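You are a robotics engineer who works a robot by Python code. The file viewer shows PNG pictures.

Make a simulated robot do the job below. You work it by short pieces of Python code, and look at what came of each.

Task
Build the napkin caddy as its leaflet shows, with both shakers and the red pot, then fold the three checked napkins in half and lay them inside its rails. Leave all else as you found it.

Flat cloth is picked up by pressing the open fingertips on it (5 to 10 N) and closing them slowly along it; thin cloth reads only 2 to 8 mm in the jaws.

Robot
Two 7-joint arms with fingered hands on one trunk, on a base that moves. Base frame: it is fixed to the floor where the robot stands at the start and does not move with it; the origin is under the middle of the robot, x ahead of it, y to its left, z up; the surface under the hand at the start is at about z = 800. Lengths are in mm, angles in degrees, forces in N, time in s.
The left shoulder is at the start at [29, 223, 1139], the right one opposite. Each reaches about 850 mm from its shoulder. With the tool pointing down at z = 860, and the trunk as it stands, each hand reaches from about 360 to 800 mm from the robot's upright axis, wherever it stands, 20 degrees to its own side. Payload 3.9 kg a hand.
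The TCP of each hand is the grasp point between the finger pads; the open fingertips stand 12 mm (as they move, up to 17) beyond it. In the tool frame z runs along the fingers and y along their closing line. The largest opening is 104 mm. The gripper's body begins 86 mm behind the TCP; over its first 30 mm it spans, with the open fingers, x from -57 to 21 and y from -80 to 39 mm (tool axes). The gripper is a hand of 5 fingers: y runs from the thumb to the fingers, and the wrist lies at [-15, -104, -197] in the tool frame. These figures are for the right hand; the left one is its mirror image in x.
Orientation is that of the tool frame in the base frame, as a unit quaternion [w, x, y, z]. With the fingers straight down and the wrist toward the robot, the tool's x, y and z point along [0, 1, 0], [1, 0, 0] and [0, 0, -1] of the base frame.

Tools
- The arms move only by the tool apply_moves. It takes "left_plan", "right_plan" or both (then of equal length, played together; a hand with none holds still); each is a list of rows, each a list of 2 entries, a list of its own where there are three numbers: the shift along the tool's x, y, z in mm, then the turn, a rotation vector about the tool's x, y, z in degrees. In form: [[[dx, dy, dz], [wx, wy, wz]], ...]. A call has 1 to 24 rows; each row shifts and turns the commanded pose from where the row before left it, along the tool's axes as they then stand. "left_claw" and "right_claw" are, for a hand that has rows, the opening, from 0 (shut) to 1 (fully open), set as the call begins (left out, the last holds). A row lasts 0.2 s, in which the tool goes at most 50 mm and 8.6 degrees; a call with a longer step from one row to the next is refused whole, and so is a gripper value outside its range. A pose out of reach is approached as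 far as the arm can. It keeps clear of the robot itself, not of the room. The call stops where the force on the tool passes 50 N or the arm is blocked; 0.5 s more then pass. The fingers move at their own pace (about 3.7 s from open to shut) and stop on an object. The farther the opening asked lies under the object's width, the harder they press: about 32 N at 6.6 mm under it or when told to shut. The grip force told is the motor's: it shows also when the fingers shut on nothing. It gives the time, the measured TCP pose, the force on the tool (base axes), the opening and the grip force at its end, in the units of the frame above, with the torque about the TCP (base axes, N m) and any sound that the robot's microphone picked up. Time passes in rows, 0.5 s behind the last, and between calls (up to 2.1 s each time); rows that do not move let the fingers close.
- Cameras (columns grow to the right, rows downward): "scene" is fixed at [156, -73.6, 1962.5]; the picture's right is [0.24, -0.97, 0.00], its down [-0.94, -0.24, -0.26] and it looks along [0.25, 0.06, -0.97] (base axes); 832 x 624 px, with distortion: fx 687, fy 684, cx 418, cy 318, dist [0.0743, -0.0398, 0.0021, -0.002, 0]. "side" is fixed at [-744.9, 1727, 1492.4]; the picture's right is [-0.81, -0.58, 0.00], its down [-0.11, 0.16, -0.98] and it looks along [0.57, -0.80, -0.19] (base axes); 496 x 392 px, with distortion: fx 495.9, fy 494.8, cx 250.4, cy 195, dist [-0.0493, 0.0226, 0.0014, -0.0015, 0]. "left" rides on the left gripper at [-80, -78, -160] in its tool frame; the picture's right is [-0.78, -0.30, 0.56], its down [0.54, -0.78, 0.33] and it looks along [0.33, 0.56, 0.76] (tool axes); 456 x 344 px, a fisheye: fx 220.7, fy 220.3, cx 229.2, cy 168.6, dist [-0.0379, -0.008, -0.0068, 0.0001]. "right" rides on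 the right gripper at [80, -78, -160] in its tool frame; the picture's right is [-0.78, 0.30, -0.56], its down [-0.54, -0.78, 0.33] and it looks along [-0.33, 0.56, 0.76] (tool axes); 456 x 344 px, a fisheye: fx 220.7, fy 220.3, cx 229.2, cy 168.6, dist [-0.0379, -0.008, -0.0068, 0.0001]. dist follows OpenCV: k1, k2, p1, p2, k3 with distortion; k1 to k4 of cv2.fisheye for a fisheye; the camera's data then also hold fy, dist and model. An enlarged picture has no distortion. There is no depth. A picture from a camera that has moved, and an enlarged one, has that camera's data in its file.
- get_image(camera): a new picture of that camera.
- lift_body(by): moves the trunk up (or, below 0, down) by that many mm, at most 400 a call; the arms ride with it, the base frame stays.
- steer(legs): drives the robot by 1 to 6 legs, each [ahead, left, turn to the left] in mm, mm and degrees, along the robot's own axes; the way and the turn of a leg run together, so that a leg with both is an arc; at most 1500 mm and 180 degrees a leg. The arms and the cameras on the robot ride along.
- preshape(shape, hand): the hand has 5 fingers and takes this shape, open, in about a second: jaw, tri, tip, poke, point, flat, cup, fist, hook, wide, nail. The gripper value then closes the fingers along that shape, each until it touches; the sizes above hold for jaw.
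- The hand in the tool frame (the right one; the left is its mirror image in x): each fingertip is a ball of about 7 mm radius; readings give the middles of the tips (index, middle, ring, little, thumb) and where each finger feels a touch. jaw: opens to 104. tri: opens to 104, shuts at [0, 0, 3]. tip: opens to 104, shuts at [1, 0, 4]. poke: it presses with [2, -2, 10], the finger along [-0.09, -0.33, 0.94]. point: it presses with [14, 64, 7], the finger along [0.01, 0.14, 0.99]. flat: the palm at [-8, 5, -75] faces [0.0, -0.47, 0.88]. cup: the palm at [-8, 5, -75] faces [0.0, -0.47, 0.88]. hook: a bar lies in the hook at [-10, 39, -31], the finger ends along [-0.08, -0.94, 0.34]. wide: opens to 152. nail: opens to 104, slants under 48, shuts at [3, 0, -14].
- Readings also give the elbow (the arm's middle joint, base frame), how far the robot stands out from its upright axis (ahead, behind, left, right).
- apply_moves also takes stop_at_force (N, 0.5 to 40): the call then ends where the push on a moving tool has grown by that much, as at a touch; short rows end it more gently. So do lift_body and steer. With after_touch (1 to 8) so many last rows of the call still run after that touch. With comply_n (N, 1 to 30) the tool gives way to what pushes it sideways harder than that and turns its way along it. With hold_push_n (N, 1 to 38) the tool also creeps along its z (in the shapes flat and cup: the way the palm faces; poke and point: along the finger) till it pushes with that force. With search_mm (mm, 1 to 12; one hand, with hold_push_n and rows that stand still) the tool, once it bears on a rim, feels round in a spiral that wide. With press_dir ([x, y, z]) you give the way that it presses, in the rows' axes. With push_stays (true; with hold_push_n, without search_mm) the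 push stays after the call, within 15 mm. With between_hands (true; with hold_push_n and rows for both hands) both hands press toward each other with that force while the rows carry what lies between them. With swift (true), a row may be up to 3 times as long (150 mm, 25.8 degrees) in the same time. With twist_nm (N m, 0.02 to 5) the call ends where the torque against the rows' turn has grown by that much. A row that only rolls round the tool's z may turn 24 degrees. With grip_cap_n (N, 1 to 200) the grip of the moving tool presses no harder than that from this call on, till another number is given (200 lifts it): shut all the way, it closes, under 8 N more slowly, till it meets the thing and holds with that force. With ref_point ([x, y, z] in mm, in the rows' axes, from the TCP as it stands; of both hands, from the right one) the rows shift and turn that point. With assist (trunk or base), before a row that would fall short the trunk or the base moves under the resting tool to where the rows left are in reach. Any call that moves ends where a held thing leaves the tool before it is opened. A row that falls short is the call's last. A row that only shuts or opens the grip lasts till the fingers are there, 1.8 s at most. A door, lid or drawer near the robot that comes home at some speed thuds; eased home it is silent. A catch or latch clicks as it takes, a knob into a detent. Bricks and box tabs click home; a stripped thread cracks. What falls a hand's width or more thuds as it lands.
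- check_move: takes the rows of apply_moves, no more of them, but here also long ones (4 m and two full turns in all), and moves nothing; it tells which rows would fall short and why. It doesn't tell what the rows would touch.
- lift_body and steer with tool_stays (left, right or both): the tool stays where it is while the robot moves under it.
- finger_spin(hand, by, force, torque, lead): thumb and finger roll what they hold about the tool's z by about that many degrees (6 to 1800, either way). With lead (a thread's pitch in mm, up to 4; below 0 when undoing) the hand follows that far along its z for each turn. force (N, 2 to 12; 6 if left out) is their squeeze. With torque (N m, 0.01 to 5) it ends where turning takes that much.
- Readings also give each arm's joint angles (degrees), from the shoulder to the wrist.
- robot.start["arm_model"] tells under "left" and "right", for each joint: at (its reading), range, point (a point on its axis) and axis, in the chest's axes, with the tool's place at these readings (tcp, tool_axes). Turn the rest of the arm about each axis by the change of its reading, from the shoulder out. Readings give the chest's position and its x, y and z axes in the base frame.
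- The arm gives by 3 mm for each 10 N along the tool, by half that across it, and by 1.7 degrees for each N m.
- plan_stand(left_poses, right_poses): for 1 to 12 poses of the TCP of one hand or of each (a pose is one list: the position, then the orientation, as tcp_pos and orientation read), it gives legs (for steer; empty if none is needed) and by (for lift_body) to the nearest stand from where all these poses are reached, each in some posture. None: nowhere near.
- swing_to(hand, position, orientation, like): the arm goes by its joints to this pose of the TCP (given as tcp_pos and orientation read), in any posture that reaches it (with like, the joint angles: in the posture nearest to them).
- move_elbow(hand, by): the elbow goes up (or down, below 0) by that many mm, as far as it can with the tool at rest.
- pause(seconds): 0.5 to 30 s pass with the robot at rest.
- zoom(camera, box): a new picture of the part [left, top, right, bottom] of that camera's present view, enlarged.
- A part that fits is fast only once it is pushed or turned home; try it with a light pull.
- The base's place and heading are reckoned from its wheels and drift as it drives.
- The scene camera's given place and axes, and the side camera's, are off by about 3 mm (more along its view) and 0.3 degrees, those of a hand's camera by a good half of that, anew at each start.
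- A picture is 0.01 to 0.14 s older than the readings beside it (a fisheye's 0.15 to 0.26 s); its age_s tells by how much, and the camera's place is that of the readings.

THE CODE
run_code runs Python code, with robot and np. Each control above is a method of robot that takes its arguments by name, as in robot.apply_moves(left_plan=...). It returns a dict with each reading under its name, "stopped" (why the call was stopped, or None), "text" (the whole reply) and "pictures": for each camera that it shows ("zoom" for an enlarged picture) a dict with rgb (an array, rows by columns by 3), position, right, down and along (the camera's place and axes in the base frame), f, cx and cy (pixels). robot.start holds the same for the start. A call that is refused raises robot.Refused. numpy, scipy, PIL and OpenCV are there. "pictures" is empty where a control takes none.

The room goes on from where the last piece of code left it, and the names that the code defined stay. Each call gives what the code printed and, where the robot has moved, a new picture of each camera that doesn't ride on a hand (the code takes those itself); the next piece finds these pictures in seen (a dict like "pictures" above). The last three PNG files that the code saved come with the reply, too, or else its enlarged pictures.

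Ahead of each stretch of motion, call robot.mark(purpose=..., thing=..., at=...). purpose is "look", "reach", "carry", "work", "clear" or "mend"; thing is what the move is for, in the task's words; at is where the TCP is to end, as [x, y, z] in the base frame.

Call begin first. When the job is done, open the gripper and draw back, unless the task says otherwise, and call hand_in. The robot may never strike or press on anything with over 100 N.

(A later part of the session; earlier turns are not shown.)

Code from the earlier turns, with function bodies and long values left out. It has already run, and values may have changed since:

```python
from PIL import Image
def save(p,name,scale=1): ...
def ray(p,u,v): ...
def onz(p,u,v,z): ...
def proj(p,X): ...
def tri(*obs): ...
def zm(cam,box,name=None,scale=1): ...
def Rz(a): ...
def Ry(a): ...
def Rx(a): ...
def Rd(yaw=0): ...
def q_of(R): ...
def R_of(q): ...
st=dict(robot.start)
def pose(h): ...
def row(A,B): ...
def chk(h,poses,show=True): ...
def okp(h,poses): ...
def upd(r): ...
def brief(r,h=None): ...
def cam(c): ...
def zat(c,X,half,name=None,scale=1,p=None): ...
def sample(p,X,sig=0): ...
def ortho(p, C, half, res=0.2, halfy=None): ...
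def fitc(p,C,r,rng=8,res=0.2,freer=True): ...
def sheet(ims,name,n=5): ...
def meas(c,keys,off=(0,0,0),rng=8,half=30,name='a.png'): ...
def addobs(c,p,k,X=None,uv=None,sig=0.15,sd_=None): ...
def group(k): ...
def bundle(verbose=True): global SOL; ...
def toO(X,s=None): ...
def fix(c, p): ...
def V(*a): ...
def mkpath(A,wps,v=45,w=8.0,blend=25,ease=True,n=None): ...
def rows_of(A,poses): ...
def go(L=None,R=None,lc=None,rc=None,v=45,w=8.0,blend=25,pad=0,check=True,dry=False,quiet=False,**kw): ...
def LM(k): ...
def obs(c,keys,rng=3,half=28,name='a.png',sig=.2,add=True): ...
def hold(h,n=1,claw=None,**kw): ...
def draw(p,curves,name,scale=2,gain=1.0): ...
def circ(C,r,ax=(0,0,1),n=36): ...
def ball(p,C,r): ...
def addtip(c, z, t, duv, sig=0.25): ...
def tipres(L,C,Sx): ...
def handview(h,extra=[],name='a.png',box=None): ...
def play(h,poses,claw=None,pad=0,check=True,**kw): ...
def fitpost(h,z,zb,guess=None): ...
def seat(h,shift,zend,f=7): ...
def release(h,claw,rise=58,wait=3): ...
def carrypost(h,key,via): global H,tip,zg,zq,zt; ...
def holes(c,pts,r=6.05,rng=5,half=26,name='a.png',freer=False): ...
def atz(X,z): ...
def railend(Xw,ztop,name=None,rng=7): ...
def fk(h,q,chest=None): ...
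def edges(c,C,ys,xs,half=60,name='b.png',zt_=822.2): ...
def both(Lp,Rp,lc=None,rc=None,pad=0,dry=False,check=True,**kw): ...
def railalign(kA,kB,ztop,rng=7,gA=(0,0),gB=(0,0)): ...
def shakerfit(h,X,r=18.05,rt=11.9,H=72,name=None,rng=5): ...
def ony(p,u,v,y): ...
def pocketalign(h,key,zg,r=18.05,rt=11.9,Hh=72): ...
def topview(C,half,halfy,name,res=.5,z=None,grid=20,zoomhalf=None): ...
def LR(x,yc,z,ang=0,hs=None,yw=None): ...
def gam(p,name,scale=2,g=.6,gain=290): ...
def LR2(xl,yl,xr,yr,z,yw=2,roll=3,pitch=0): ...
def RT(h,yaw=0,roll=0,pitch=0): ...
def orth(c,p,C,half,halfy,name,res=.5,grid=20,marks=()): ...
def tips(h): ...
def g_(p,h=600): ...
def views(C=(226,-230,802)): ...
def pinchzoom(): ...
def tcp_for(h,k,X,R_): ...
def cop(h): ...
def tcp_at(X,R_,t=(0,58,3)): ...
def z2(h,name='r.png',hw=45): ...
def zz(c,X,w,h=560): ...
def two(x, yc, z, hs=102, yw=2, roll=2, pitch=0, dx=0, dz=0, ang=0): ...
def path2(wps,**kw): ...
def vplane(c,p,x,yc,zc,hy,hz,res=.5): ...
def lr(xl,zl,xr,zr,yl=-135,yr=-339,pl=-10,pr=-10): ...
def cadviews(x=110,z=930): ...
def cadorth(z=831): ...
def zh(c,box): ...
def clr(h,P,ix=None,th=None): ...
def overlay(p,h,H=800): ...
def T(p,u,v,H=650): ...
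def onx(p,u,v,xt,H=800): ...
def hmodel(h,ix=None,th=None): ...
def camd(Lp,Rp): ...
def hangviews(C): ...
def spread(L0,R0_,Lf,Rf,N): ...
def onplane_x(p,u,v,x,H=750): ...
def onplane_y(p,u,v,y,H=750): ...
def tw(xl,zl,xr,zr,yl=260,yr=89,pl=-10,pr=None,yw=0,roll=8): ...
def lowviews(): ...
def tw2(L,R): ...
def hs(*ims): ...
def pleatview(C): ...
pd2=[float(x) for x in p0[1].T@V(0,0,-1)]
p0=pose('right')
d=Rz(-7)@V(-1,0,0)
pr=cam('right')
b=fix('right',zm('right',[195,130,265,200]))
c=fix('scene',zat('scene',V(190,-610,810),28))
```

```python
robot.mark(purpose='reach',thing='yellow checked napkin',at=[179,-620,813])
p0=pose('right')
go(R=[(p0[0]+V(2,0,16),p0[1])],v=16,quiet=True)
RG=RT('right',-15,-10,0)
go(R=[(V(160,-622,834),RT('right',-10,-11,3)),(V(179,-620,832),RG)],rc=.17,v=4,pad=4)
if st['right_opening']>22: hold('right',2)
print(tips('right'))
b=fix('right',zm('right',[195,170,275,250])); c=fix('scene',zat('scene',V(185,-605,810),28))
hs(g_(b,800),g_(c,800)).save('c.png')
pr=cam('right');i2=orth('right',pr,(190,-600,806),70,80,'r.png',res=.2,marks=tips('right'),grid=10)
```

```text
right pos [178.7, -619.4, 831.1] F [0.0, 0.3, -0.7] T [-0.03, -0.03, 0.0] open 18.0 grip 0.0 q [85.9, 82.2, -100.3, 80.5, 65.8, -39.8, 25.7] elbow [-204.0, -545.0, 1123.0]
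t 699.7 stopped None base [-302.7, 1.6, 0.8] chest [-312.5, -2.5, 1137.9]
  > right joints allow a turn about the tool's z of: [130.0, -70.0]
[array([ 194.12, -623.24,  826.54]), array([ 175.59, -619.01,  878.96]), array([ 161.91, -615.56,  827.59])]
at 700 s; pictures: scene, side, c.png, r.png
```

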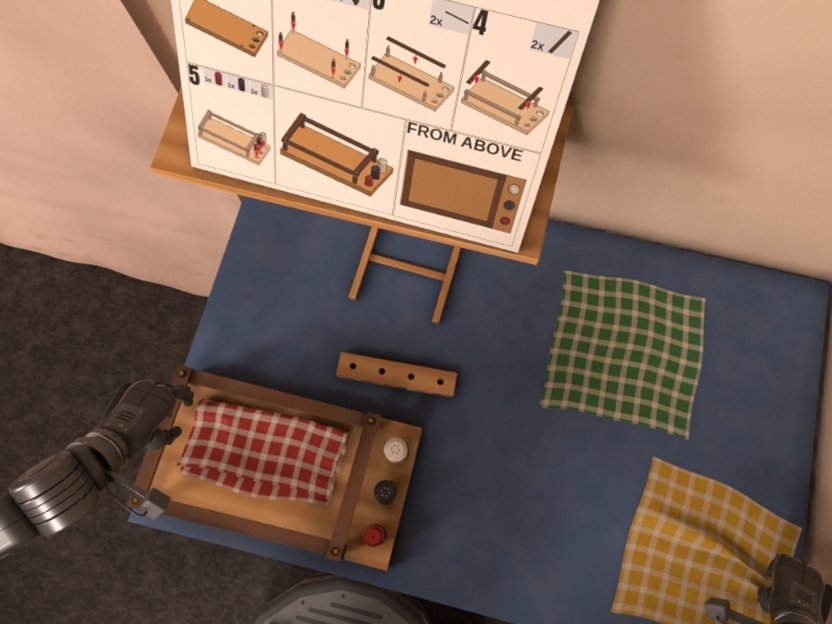

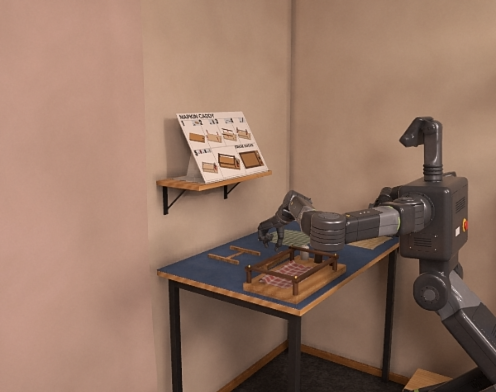

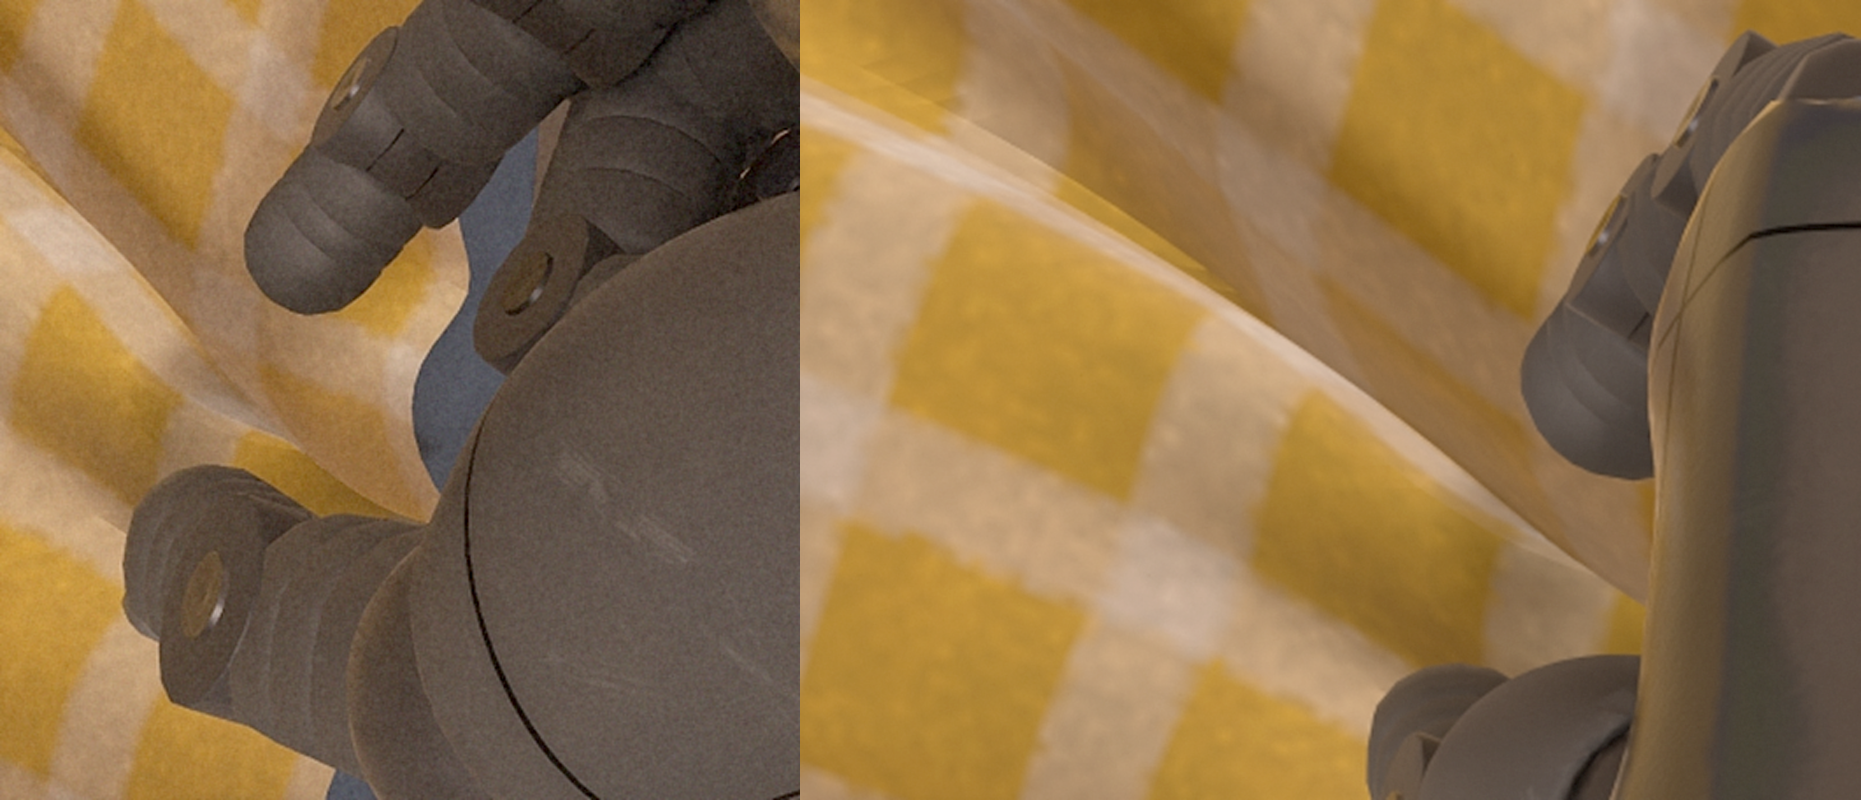

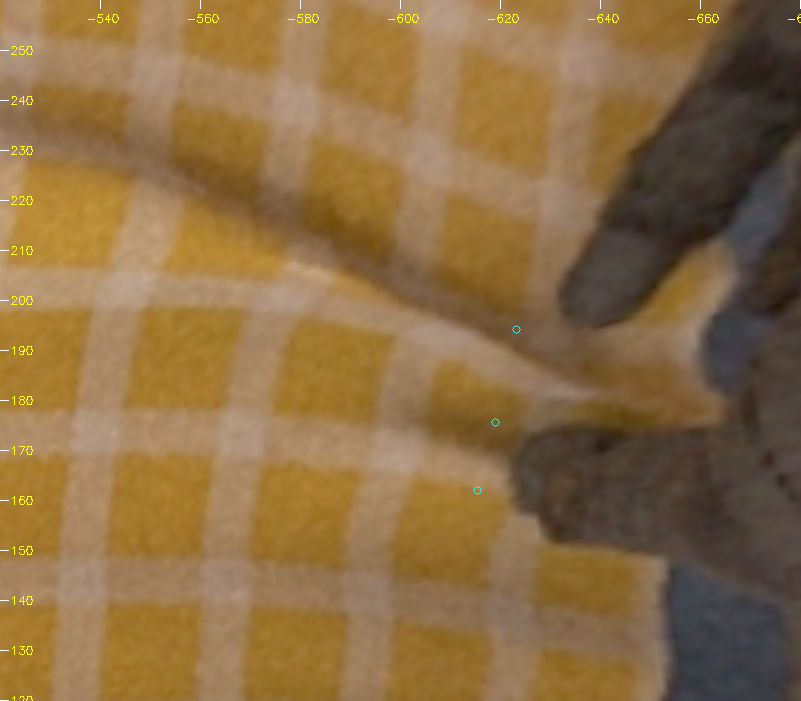

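```python
import inspect
print(pose('right'), pose('left'))
print(tips('right'))
```

```text
(array([ 178.7, -619.4,  831.1]), array([[ 0.25,  0.97, -0.05],
       [ 0.95, -0.26, -0.17],
       [-0.18, -0.  , -0.98]])) (array([189.6, 283.2, 965.7]), array([[ 0.09,  0.99,  0.09],
       [ 0.99, -0.08, -0.08],
       [-0.07,  0.1 , -0.99]]))
[array([ 194.12, -623.24,  826.54]), array([ 175.59, -619.01,  878.96]), array([ 161.91, -615.56,  827.59])]
at 700 s; pictures: none, as the robot has not moved
```

```python
b,c=pleatview(V(184,-610,808))
p=topview(V(330,-420,801),330,300,'t.png',res=.7,zoomhalf=330)
```

```text
at 700 s; pictures: c.png, t.png
```

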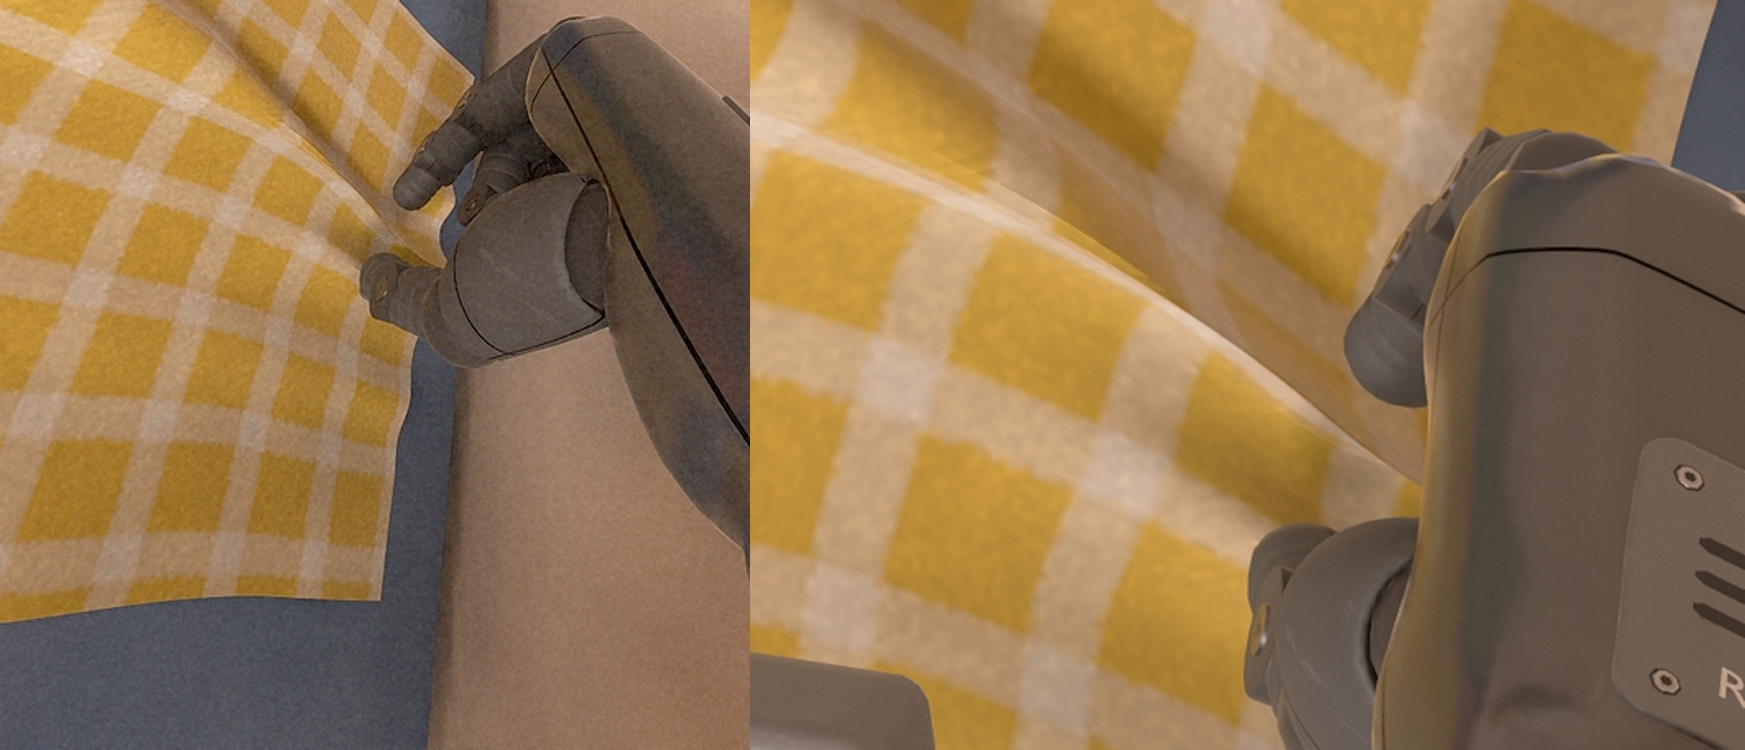

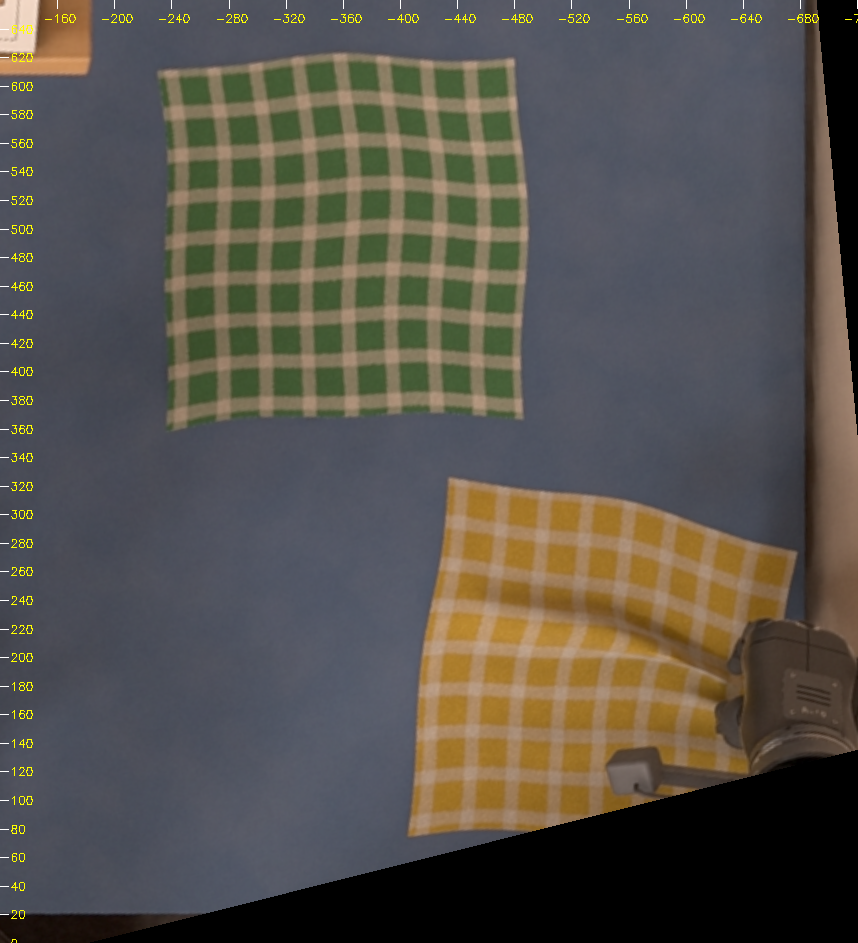

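```python
robot.mark(purpose='reach',thing='yellow checked napkin',at=[179,-619,814])
r=go(R=[(V(179.5,-619.4,813.6),RG)],v=8,pad=1)
print(tips('right'))
r=hold('right',6,claw=0,grip_cap_n=8)
print(tips('right'))
b,c=pleatview(V(184,-610,808))
```

```text
right pos [180.0, -619.9, 813.9] F [0.1, 0.3, -0.8] T [-0.04, -0.03, -0.01] open 18.0 grip 0.0 q [83.7, 81.1, -101.0, 79.0, 65.1, -36.6, 27.3] elbow [-199.0, -544.0, 1119.0]
t 701.0 stopped None base [-302.7, 1.6, 0.8] chest [-312.6, -2.4, 1137.9]
  > right joints allow a turn about the tool's z of: [130.0, -10.0]
[array([ 195.47, -623.72,  809.47]), array([ 176.47, -619.59,  861.73]), array([ 163.24, -616.07,  810.25])]
right pos [180.2, -619.5, 815.1] F [1.0, 0.3, 1.9] T [-0.03, -0.03, 0.01] open 0.0 grip 8.1 q [83.7, 81.2, -100.9, 79.1, 65.1, -36.6, 27.3] elbow [-199.0, -544.0, 1120.0]
t 703.7 stopped None base [-302.7, 1.6, 0.8] chest [-312.6, -2.1, 1137.9]
  > right joints allow a turn about the tool's z of: [130.0, -10.0]
[[3.9, 5.2, 4.8], [-8.9, -2.3, -59.4], [-25.1, -5.0, -64.9], [-37.9, -5.1, -69.7], [0.5, -5.1, 4.7]]
[array([ 186.03, -617.95,  809.72]), array([ 178.06, -617.22,  875.13]), array([ 175.21, -618.52,  810.36])]
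at 704 s; pictures: scene, side, c.png
```

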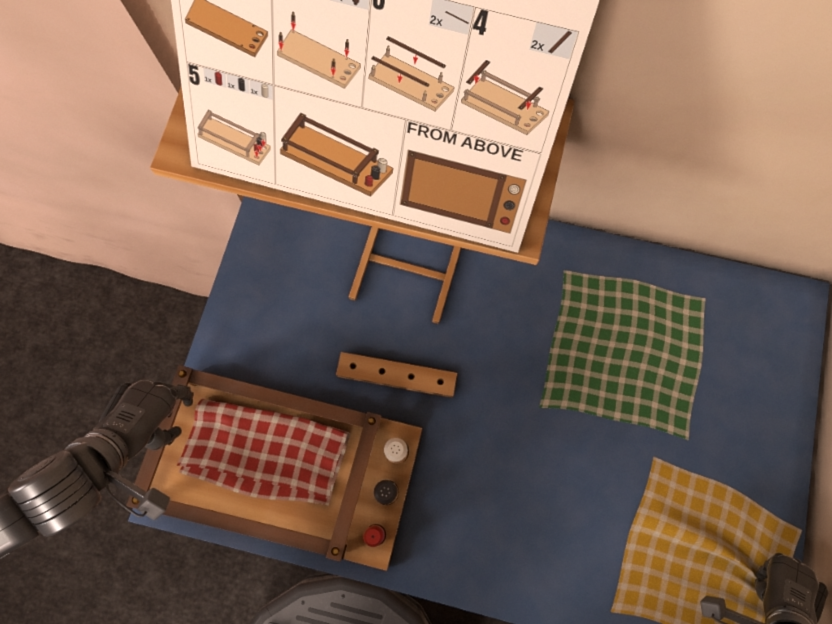

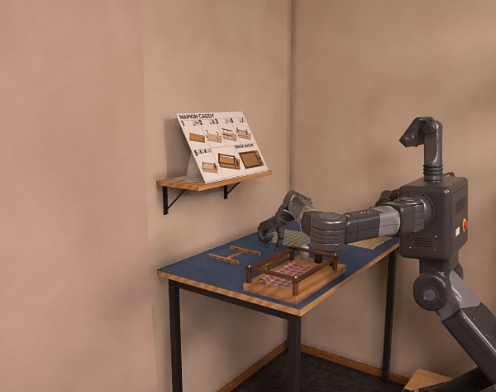

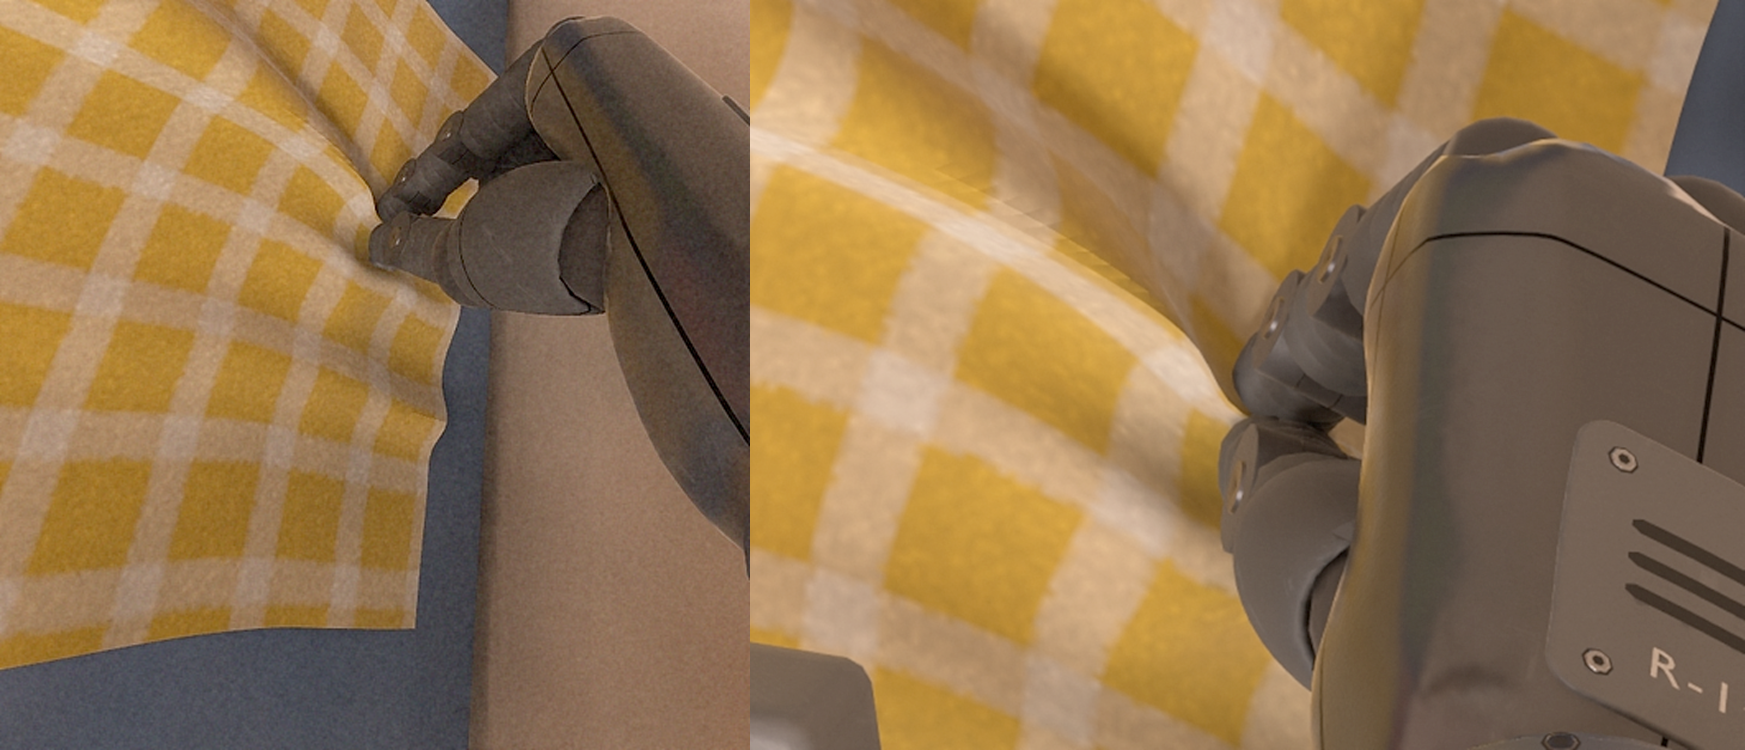

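```python
robot.mark(purpose='carry',thing='yellow checked napkin',at=[180,-612,840])
r=go(R=[(V(180,-614,838),RG)],v=8,pad=2)
print(r['right_fingertips'], r['text'][-600:])
b,c=pleatview(V(184,-610,815))
```

```text
right pos [179.9, -614.9, 836.9] F [0.1, 0.1, -0.8] T [0.01, -0.03, 0.03] open 0.0 grip 8.4 q [85.8, 82.3, -98.9, 81.0, 66.5, -41.1, 25.1] elbow [-205.0, -545.0, 1124.0]
t 705.0 stopped None base [-302.7, 1.6, 0.8] chest [-312.5, -2.5, 1137.9]
  > right joints allow a turn about the tool's z of: [130.0, -80.0]
[[4.3, 5.0, 4.4], [-8.9, -2.3, -59.4], [-26.6, -5.2, -66.1], [-36.9, -4.8, -70.8], [-0.2, -4.5, 3.6]] ht_opening: 0.0
right_gripper_force: 8.4
right_shape: tip
right_fingertips: [[4.3, 5.0, 4.4], [-8.9, -2.3, -59.4], [-26.6, -5.2, -66.1], [-36.9, -4.8, -70.8], [-0.2, -4.5, 3.6]]
right_joint angles: [85.8, 82.3, -98.9, 81.0, 66.5, -41.1, 25.1]
right_elbow: [-205.0, -545.0, 1124.0]
right joints allow a turn about the tool's z of: [130.0, -80.0]
trunk travel left (down, up): [-253.0, 138.0]
robot x, y, heading: [-302.7, 1.6, 0.8]
stands out: [540.0, 390.0, 600.0, 670.0]
chest position: [-312.5, -2.5, 1137.9]
chest axes: [[0.9974, 0.0114, -0.0706], [-0.0114, 0.9999, 0.0008], [0.0706, 0.0, 0.9975]]
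at 705 s; pictures: scene, side, c.png
```

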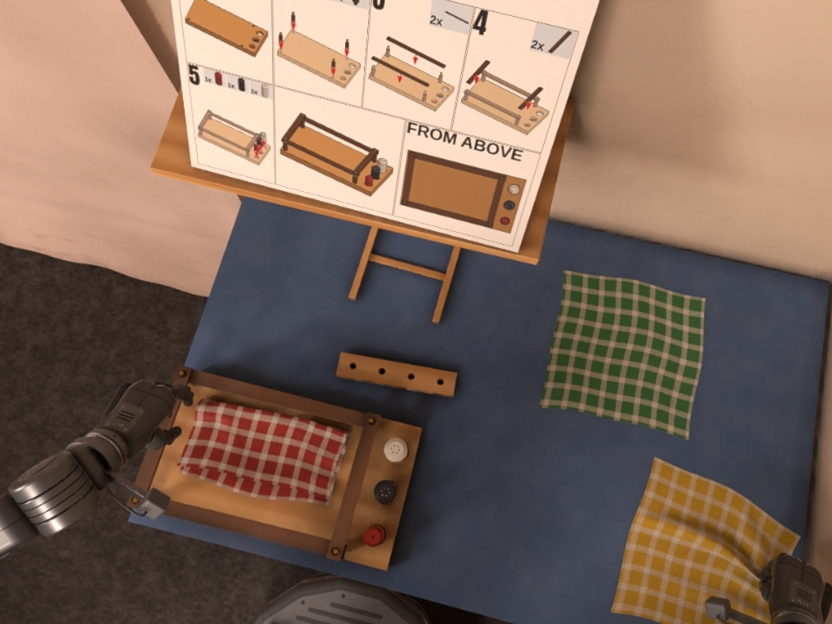

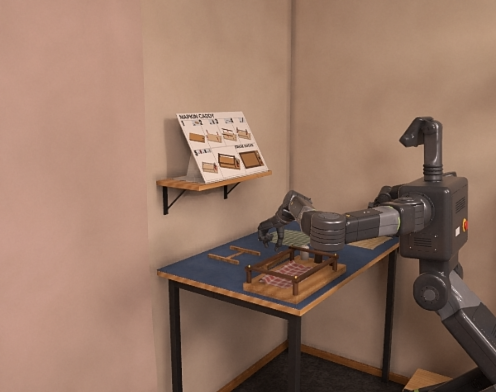

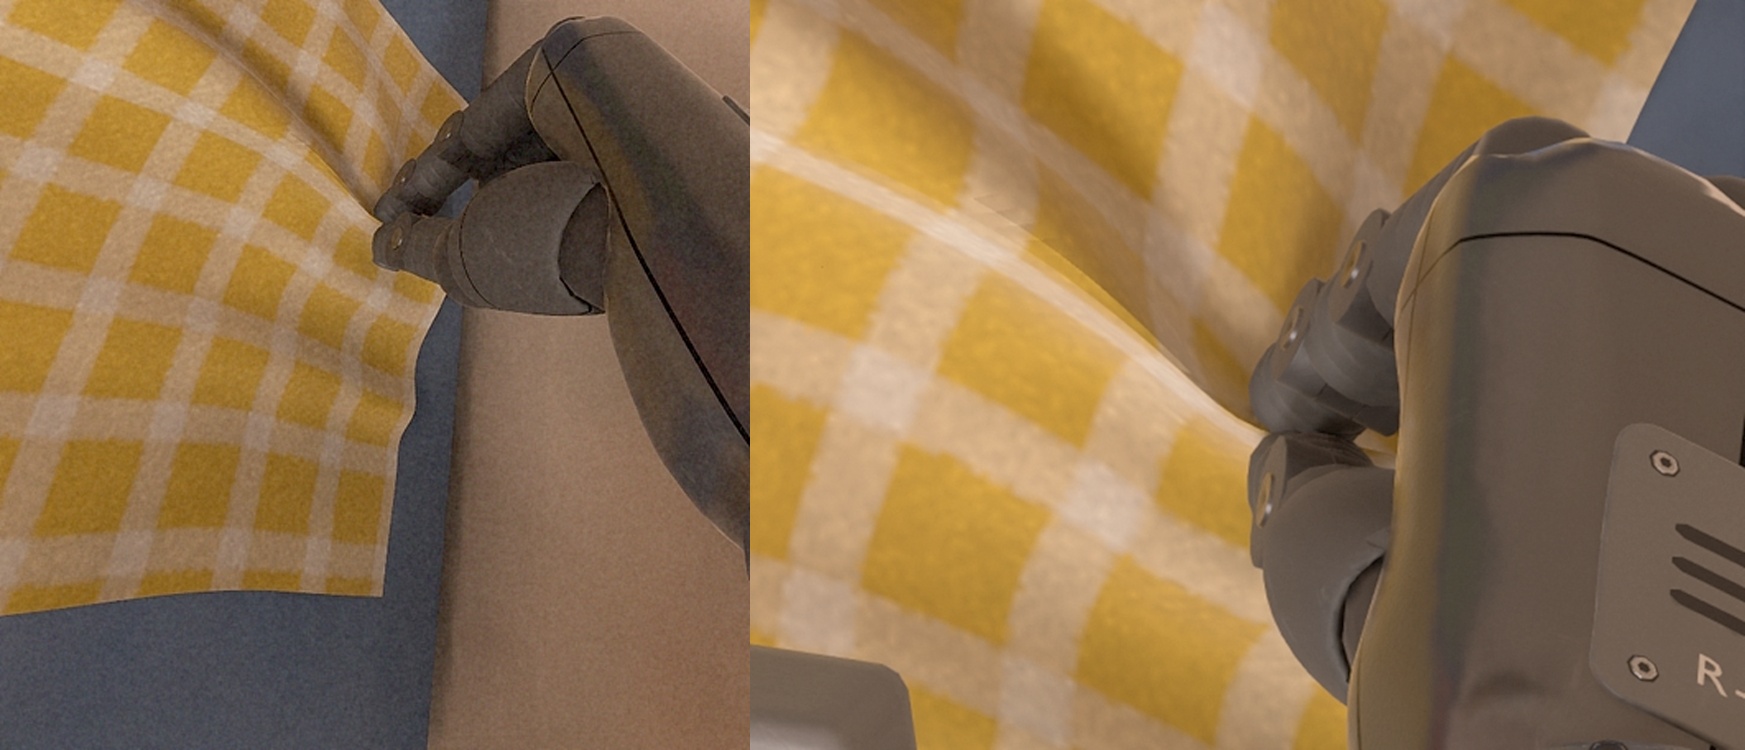

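```python
robot.mark(purpose='carry',thing='yellow checked napkin',at=[250,-250,1110])
Rw=[(V(186,-575,930),RT('right',-10,-8,0)),(V(200,-500,1050),RT('right',-4,-4,0)),(V(225,-400,1105),RT('right',3,0,0)),(V(250,-250,1110),RT('right',10,0,0))]
Lw=[(V(195,200,1000),RT('left',-10,20,0)),(V(200,40,1010),RT('left',-22,50,0))]
for P in mkpath(pose('left'),Lw,30,8,25)[::2]: print(np.round(P[0]),clr('left',P)[0][0])
r=go(L=Lw,R=Rw,lc=.62,v=28,blend=40,pad=2,dry=True)
```

```text
[190. 270. 971.] ('ls', (np.float64(81.1), 12))
[194. 219. 992.] ('far', (np.float64(102.8), 0))
[ 196.  165. 1002.] ('far', (np.float64(111.7), 0))
[ 198.  109. 1006.] ('far', (np.float64(115.1), 0))
[ 200.   54. 1009.] ('p2', (np.float64(106.5), 0))
CHECK 20 every row is in reach
left fingertips at the last pose, as now bent (base frame): [[219.0, 31.0, 1007.0], [212.0, 82.0, 1034.0], [215.0, 99.0, 1026.0], [219.0, 110.0, 1022.0], [178.0, 48.0, 1007.0]]
right fingertips at the last pose, as now bent (base frame): [[254.0, -245.0, 1105.0], [249.0, -259.0, 1169.0], [249.0, -276.0, 1176.0], [251.0, -287.0, 1181.0], [245.0, -251.0, 1106.0]]
at 705 s; pictures: scene, side
```

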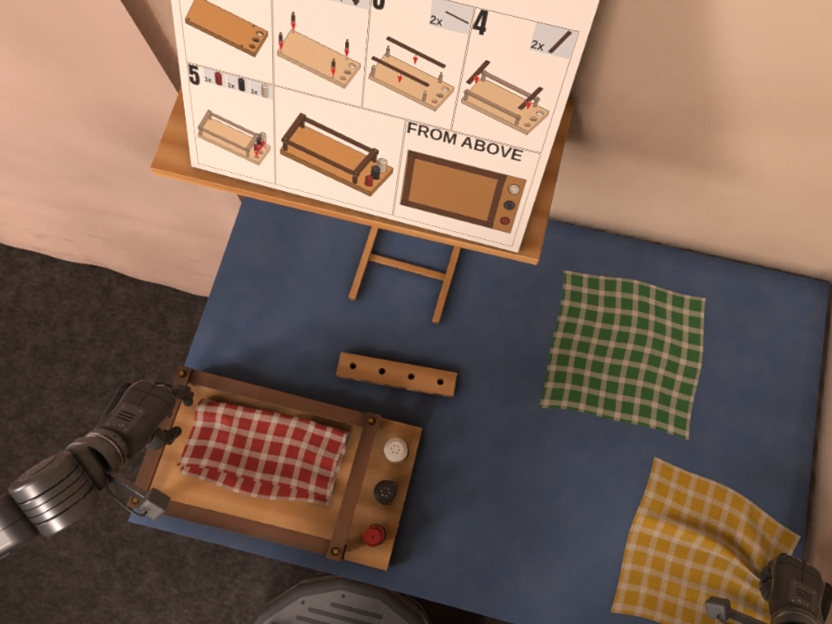

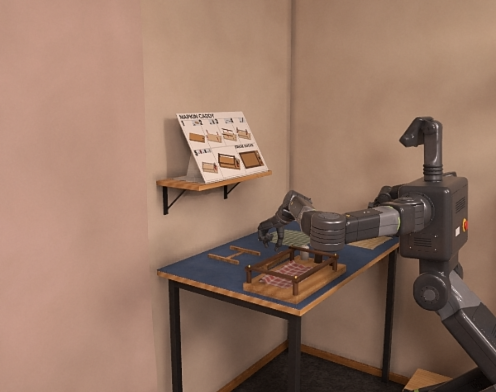

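```python
r=go(L=Lw,R=Rw,lc=.62,v=26,blend=40,pad=3)
pl,pr,zs,z3=hangviews(V(250,-250,990))
```

```text
left pos [200.3, 42.0, 1009.8] F [0.5, -0.3, 0.4] T [0.08, 0.05, -0.05] open 63.8 grip 0.0 q [80.7, 46.5, -73.2, 99.5, 104.0, -42.5, 37.6] elbow [-44.0, 449.0, 1085.0]
right pos [249.5, -250.2, 1110.2] F [-0.4, 0.2, -0.8] T [0.04, -0.08, 0.0] open 0.0 grip 8.5 q [112.0, 52.9, -83.3, 94.9, 82.1, -78.9, 34.2] elbow [-65.0, -471.0, 1202.0]
t 710.7 stopped None base [-302.7, 1.6, 0.8] chest [-310.9, -2.0, 1136.8]
  > left joints allow a turn about the tool's z of: [120.0, -150.0]
  > right joints allow a turn about the tool's z of: [130.0, -100.0]
at 714 s; pictures: scene, side, l.png, r.png
```

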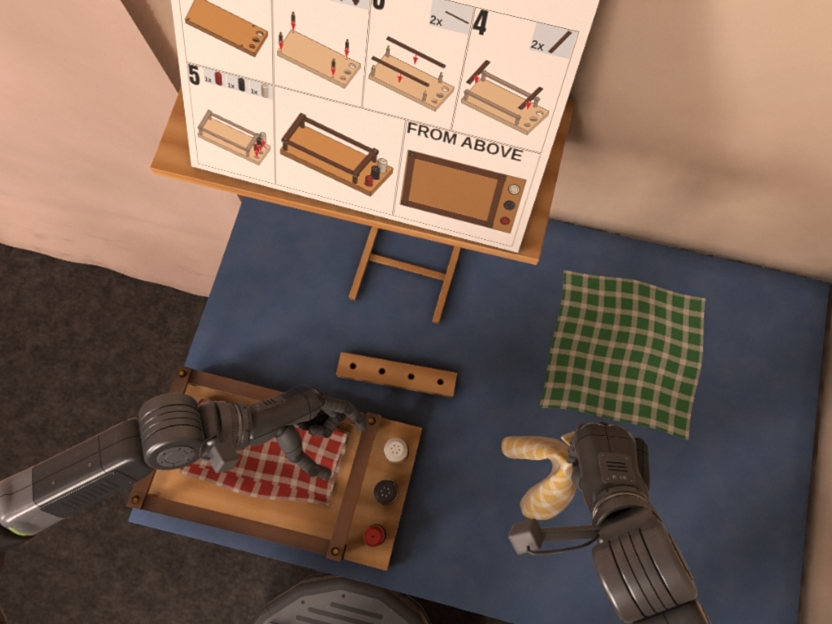

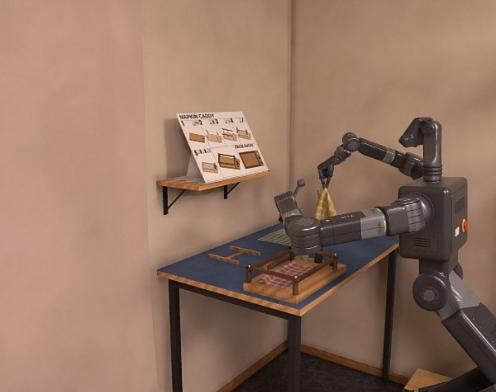

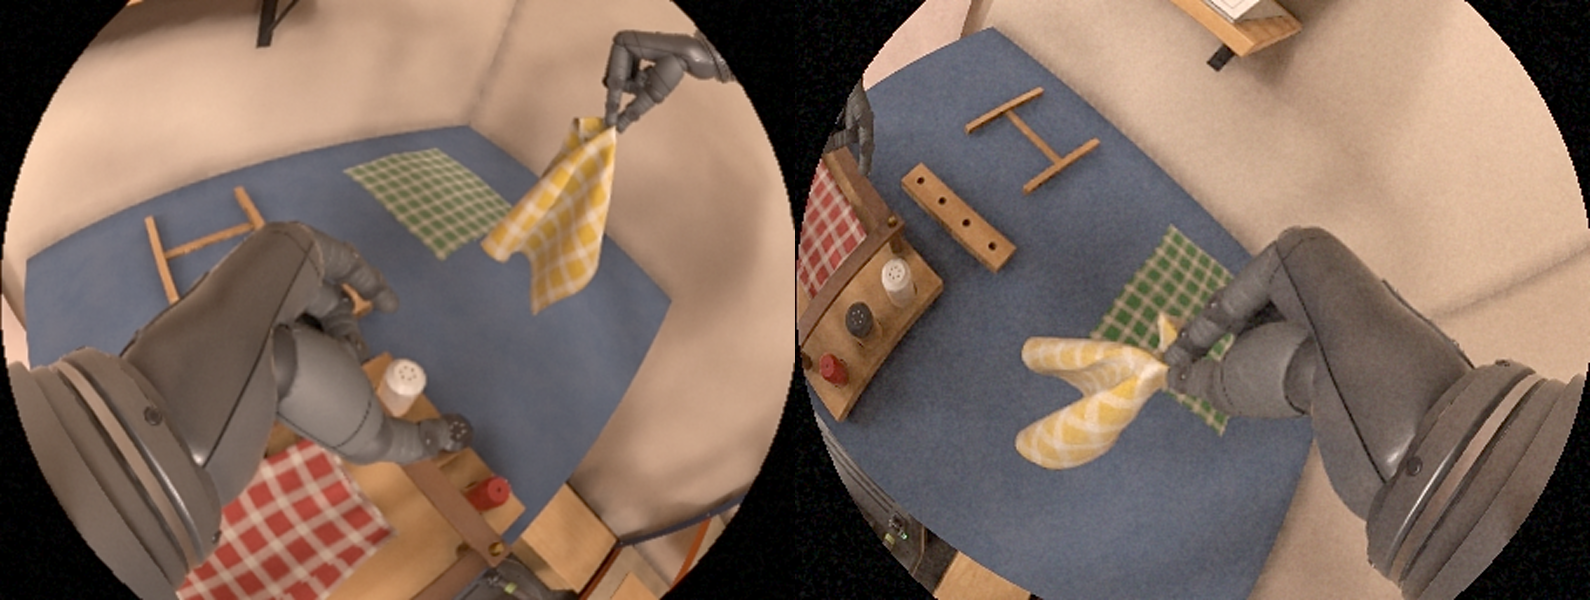

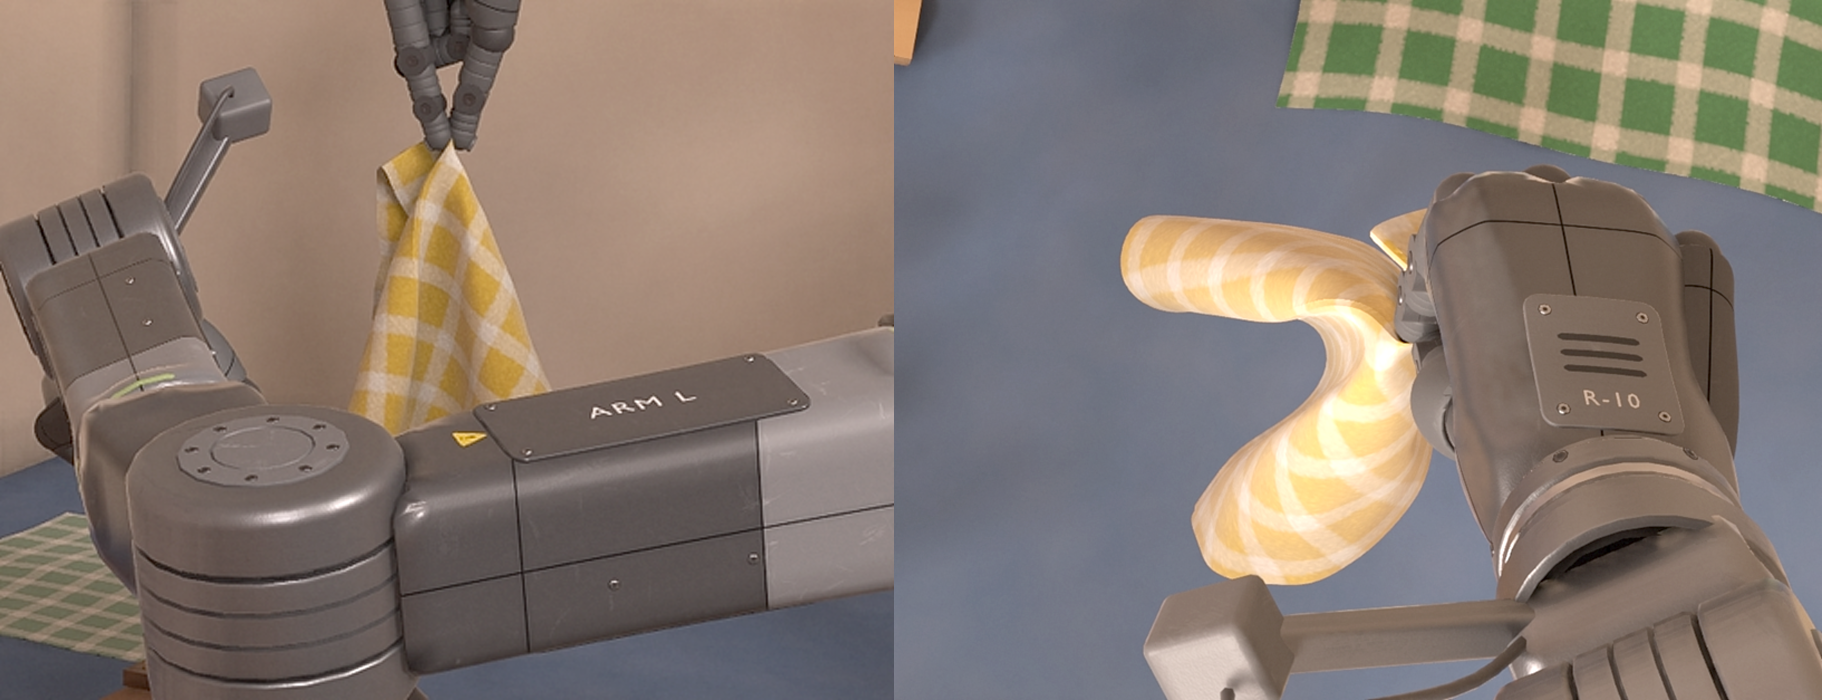

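```python
a=fix('left',zm('left',[255,55,375,190])); b=fix('right',zm('right',[115,170,245,280])); c=fix('scene',zm('scene',[490,415,600,530]))
hs(g_(a,900),g_(b,900)).save('l.png'); Image.fromarray(g_(c,900)).save('r.png')
print(a['rgb'].shape,b['rgb'].shape,c['rgb'].shape, g_(a,900).shape, g_(b,900).shape, g_(c,900).shape)
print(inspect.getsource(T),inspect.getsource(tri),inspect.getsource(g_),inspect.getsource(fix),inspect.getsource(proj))
```

```text
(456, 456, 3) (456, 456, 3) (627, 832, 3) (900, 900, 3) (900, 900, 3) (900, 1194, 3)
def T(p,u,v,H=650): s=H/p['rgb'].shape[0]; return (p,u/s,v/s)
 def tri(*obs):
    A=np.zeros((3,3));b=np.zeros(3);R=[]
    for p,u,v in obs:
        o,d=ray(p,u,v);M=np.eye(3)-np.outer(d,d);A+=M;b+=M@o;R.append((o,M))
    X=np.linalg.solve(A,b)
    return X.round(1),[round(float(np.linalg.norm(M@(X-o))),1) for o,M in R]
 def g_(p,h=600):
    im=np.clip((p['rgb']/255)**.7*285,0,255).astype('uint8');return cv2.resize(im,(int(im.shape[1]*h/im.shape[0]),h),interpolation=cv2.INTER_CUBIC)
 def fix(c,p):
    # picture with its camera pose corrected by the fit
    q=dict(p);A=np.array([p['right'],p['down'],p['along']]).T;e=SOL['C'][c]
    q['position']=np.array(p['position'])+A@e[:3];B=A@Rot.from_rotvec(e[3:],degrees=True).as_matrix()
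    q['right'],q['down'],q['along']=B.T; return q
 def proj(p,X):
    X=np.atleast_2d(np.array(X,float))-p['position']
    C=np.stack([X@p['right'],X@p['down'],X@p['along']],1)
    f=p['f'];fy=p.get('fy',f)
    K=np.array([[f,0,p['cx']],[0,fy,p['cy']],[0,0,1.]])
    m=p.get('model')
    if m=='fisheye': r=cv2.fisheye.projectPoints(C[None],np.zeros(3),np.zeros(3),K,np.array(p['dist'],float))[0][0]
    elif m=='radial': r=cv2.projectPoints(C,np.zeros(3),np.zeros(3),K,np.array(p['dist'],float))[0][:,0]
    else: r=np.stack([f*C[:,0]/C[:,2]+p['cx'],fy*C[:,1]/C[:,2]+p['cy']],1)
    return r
at 715 s; pictures: l.png, r.png
```

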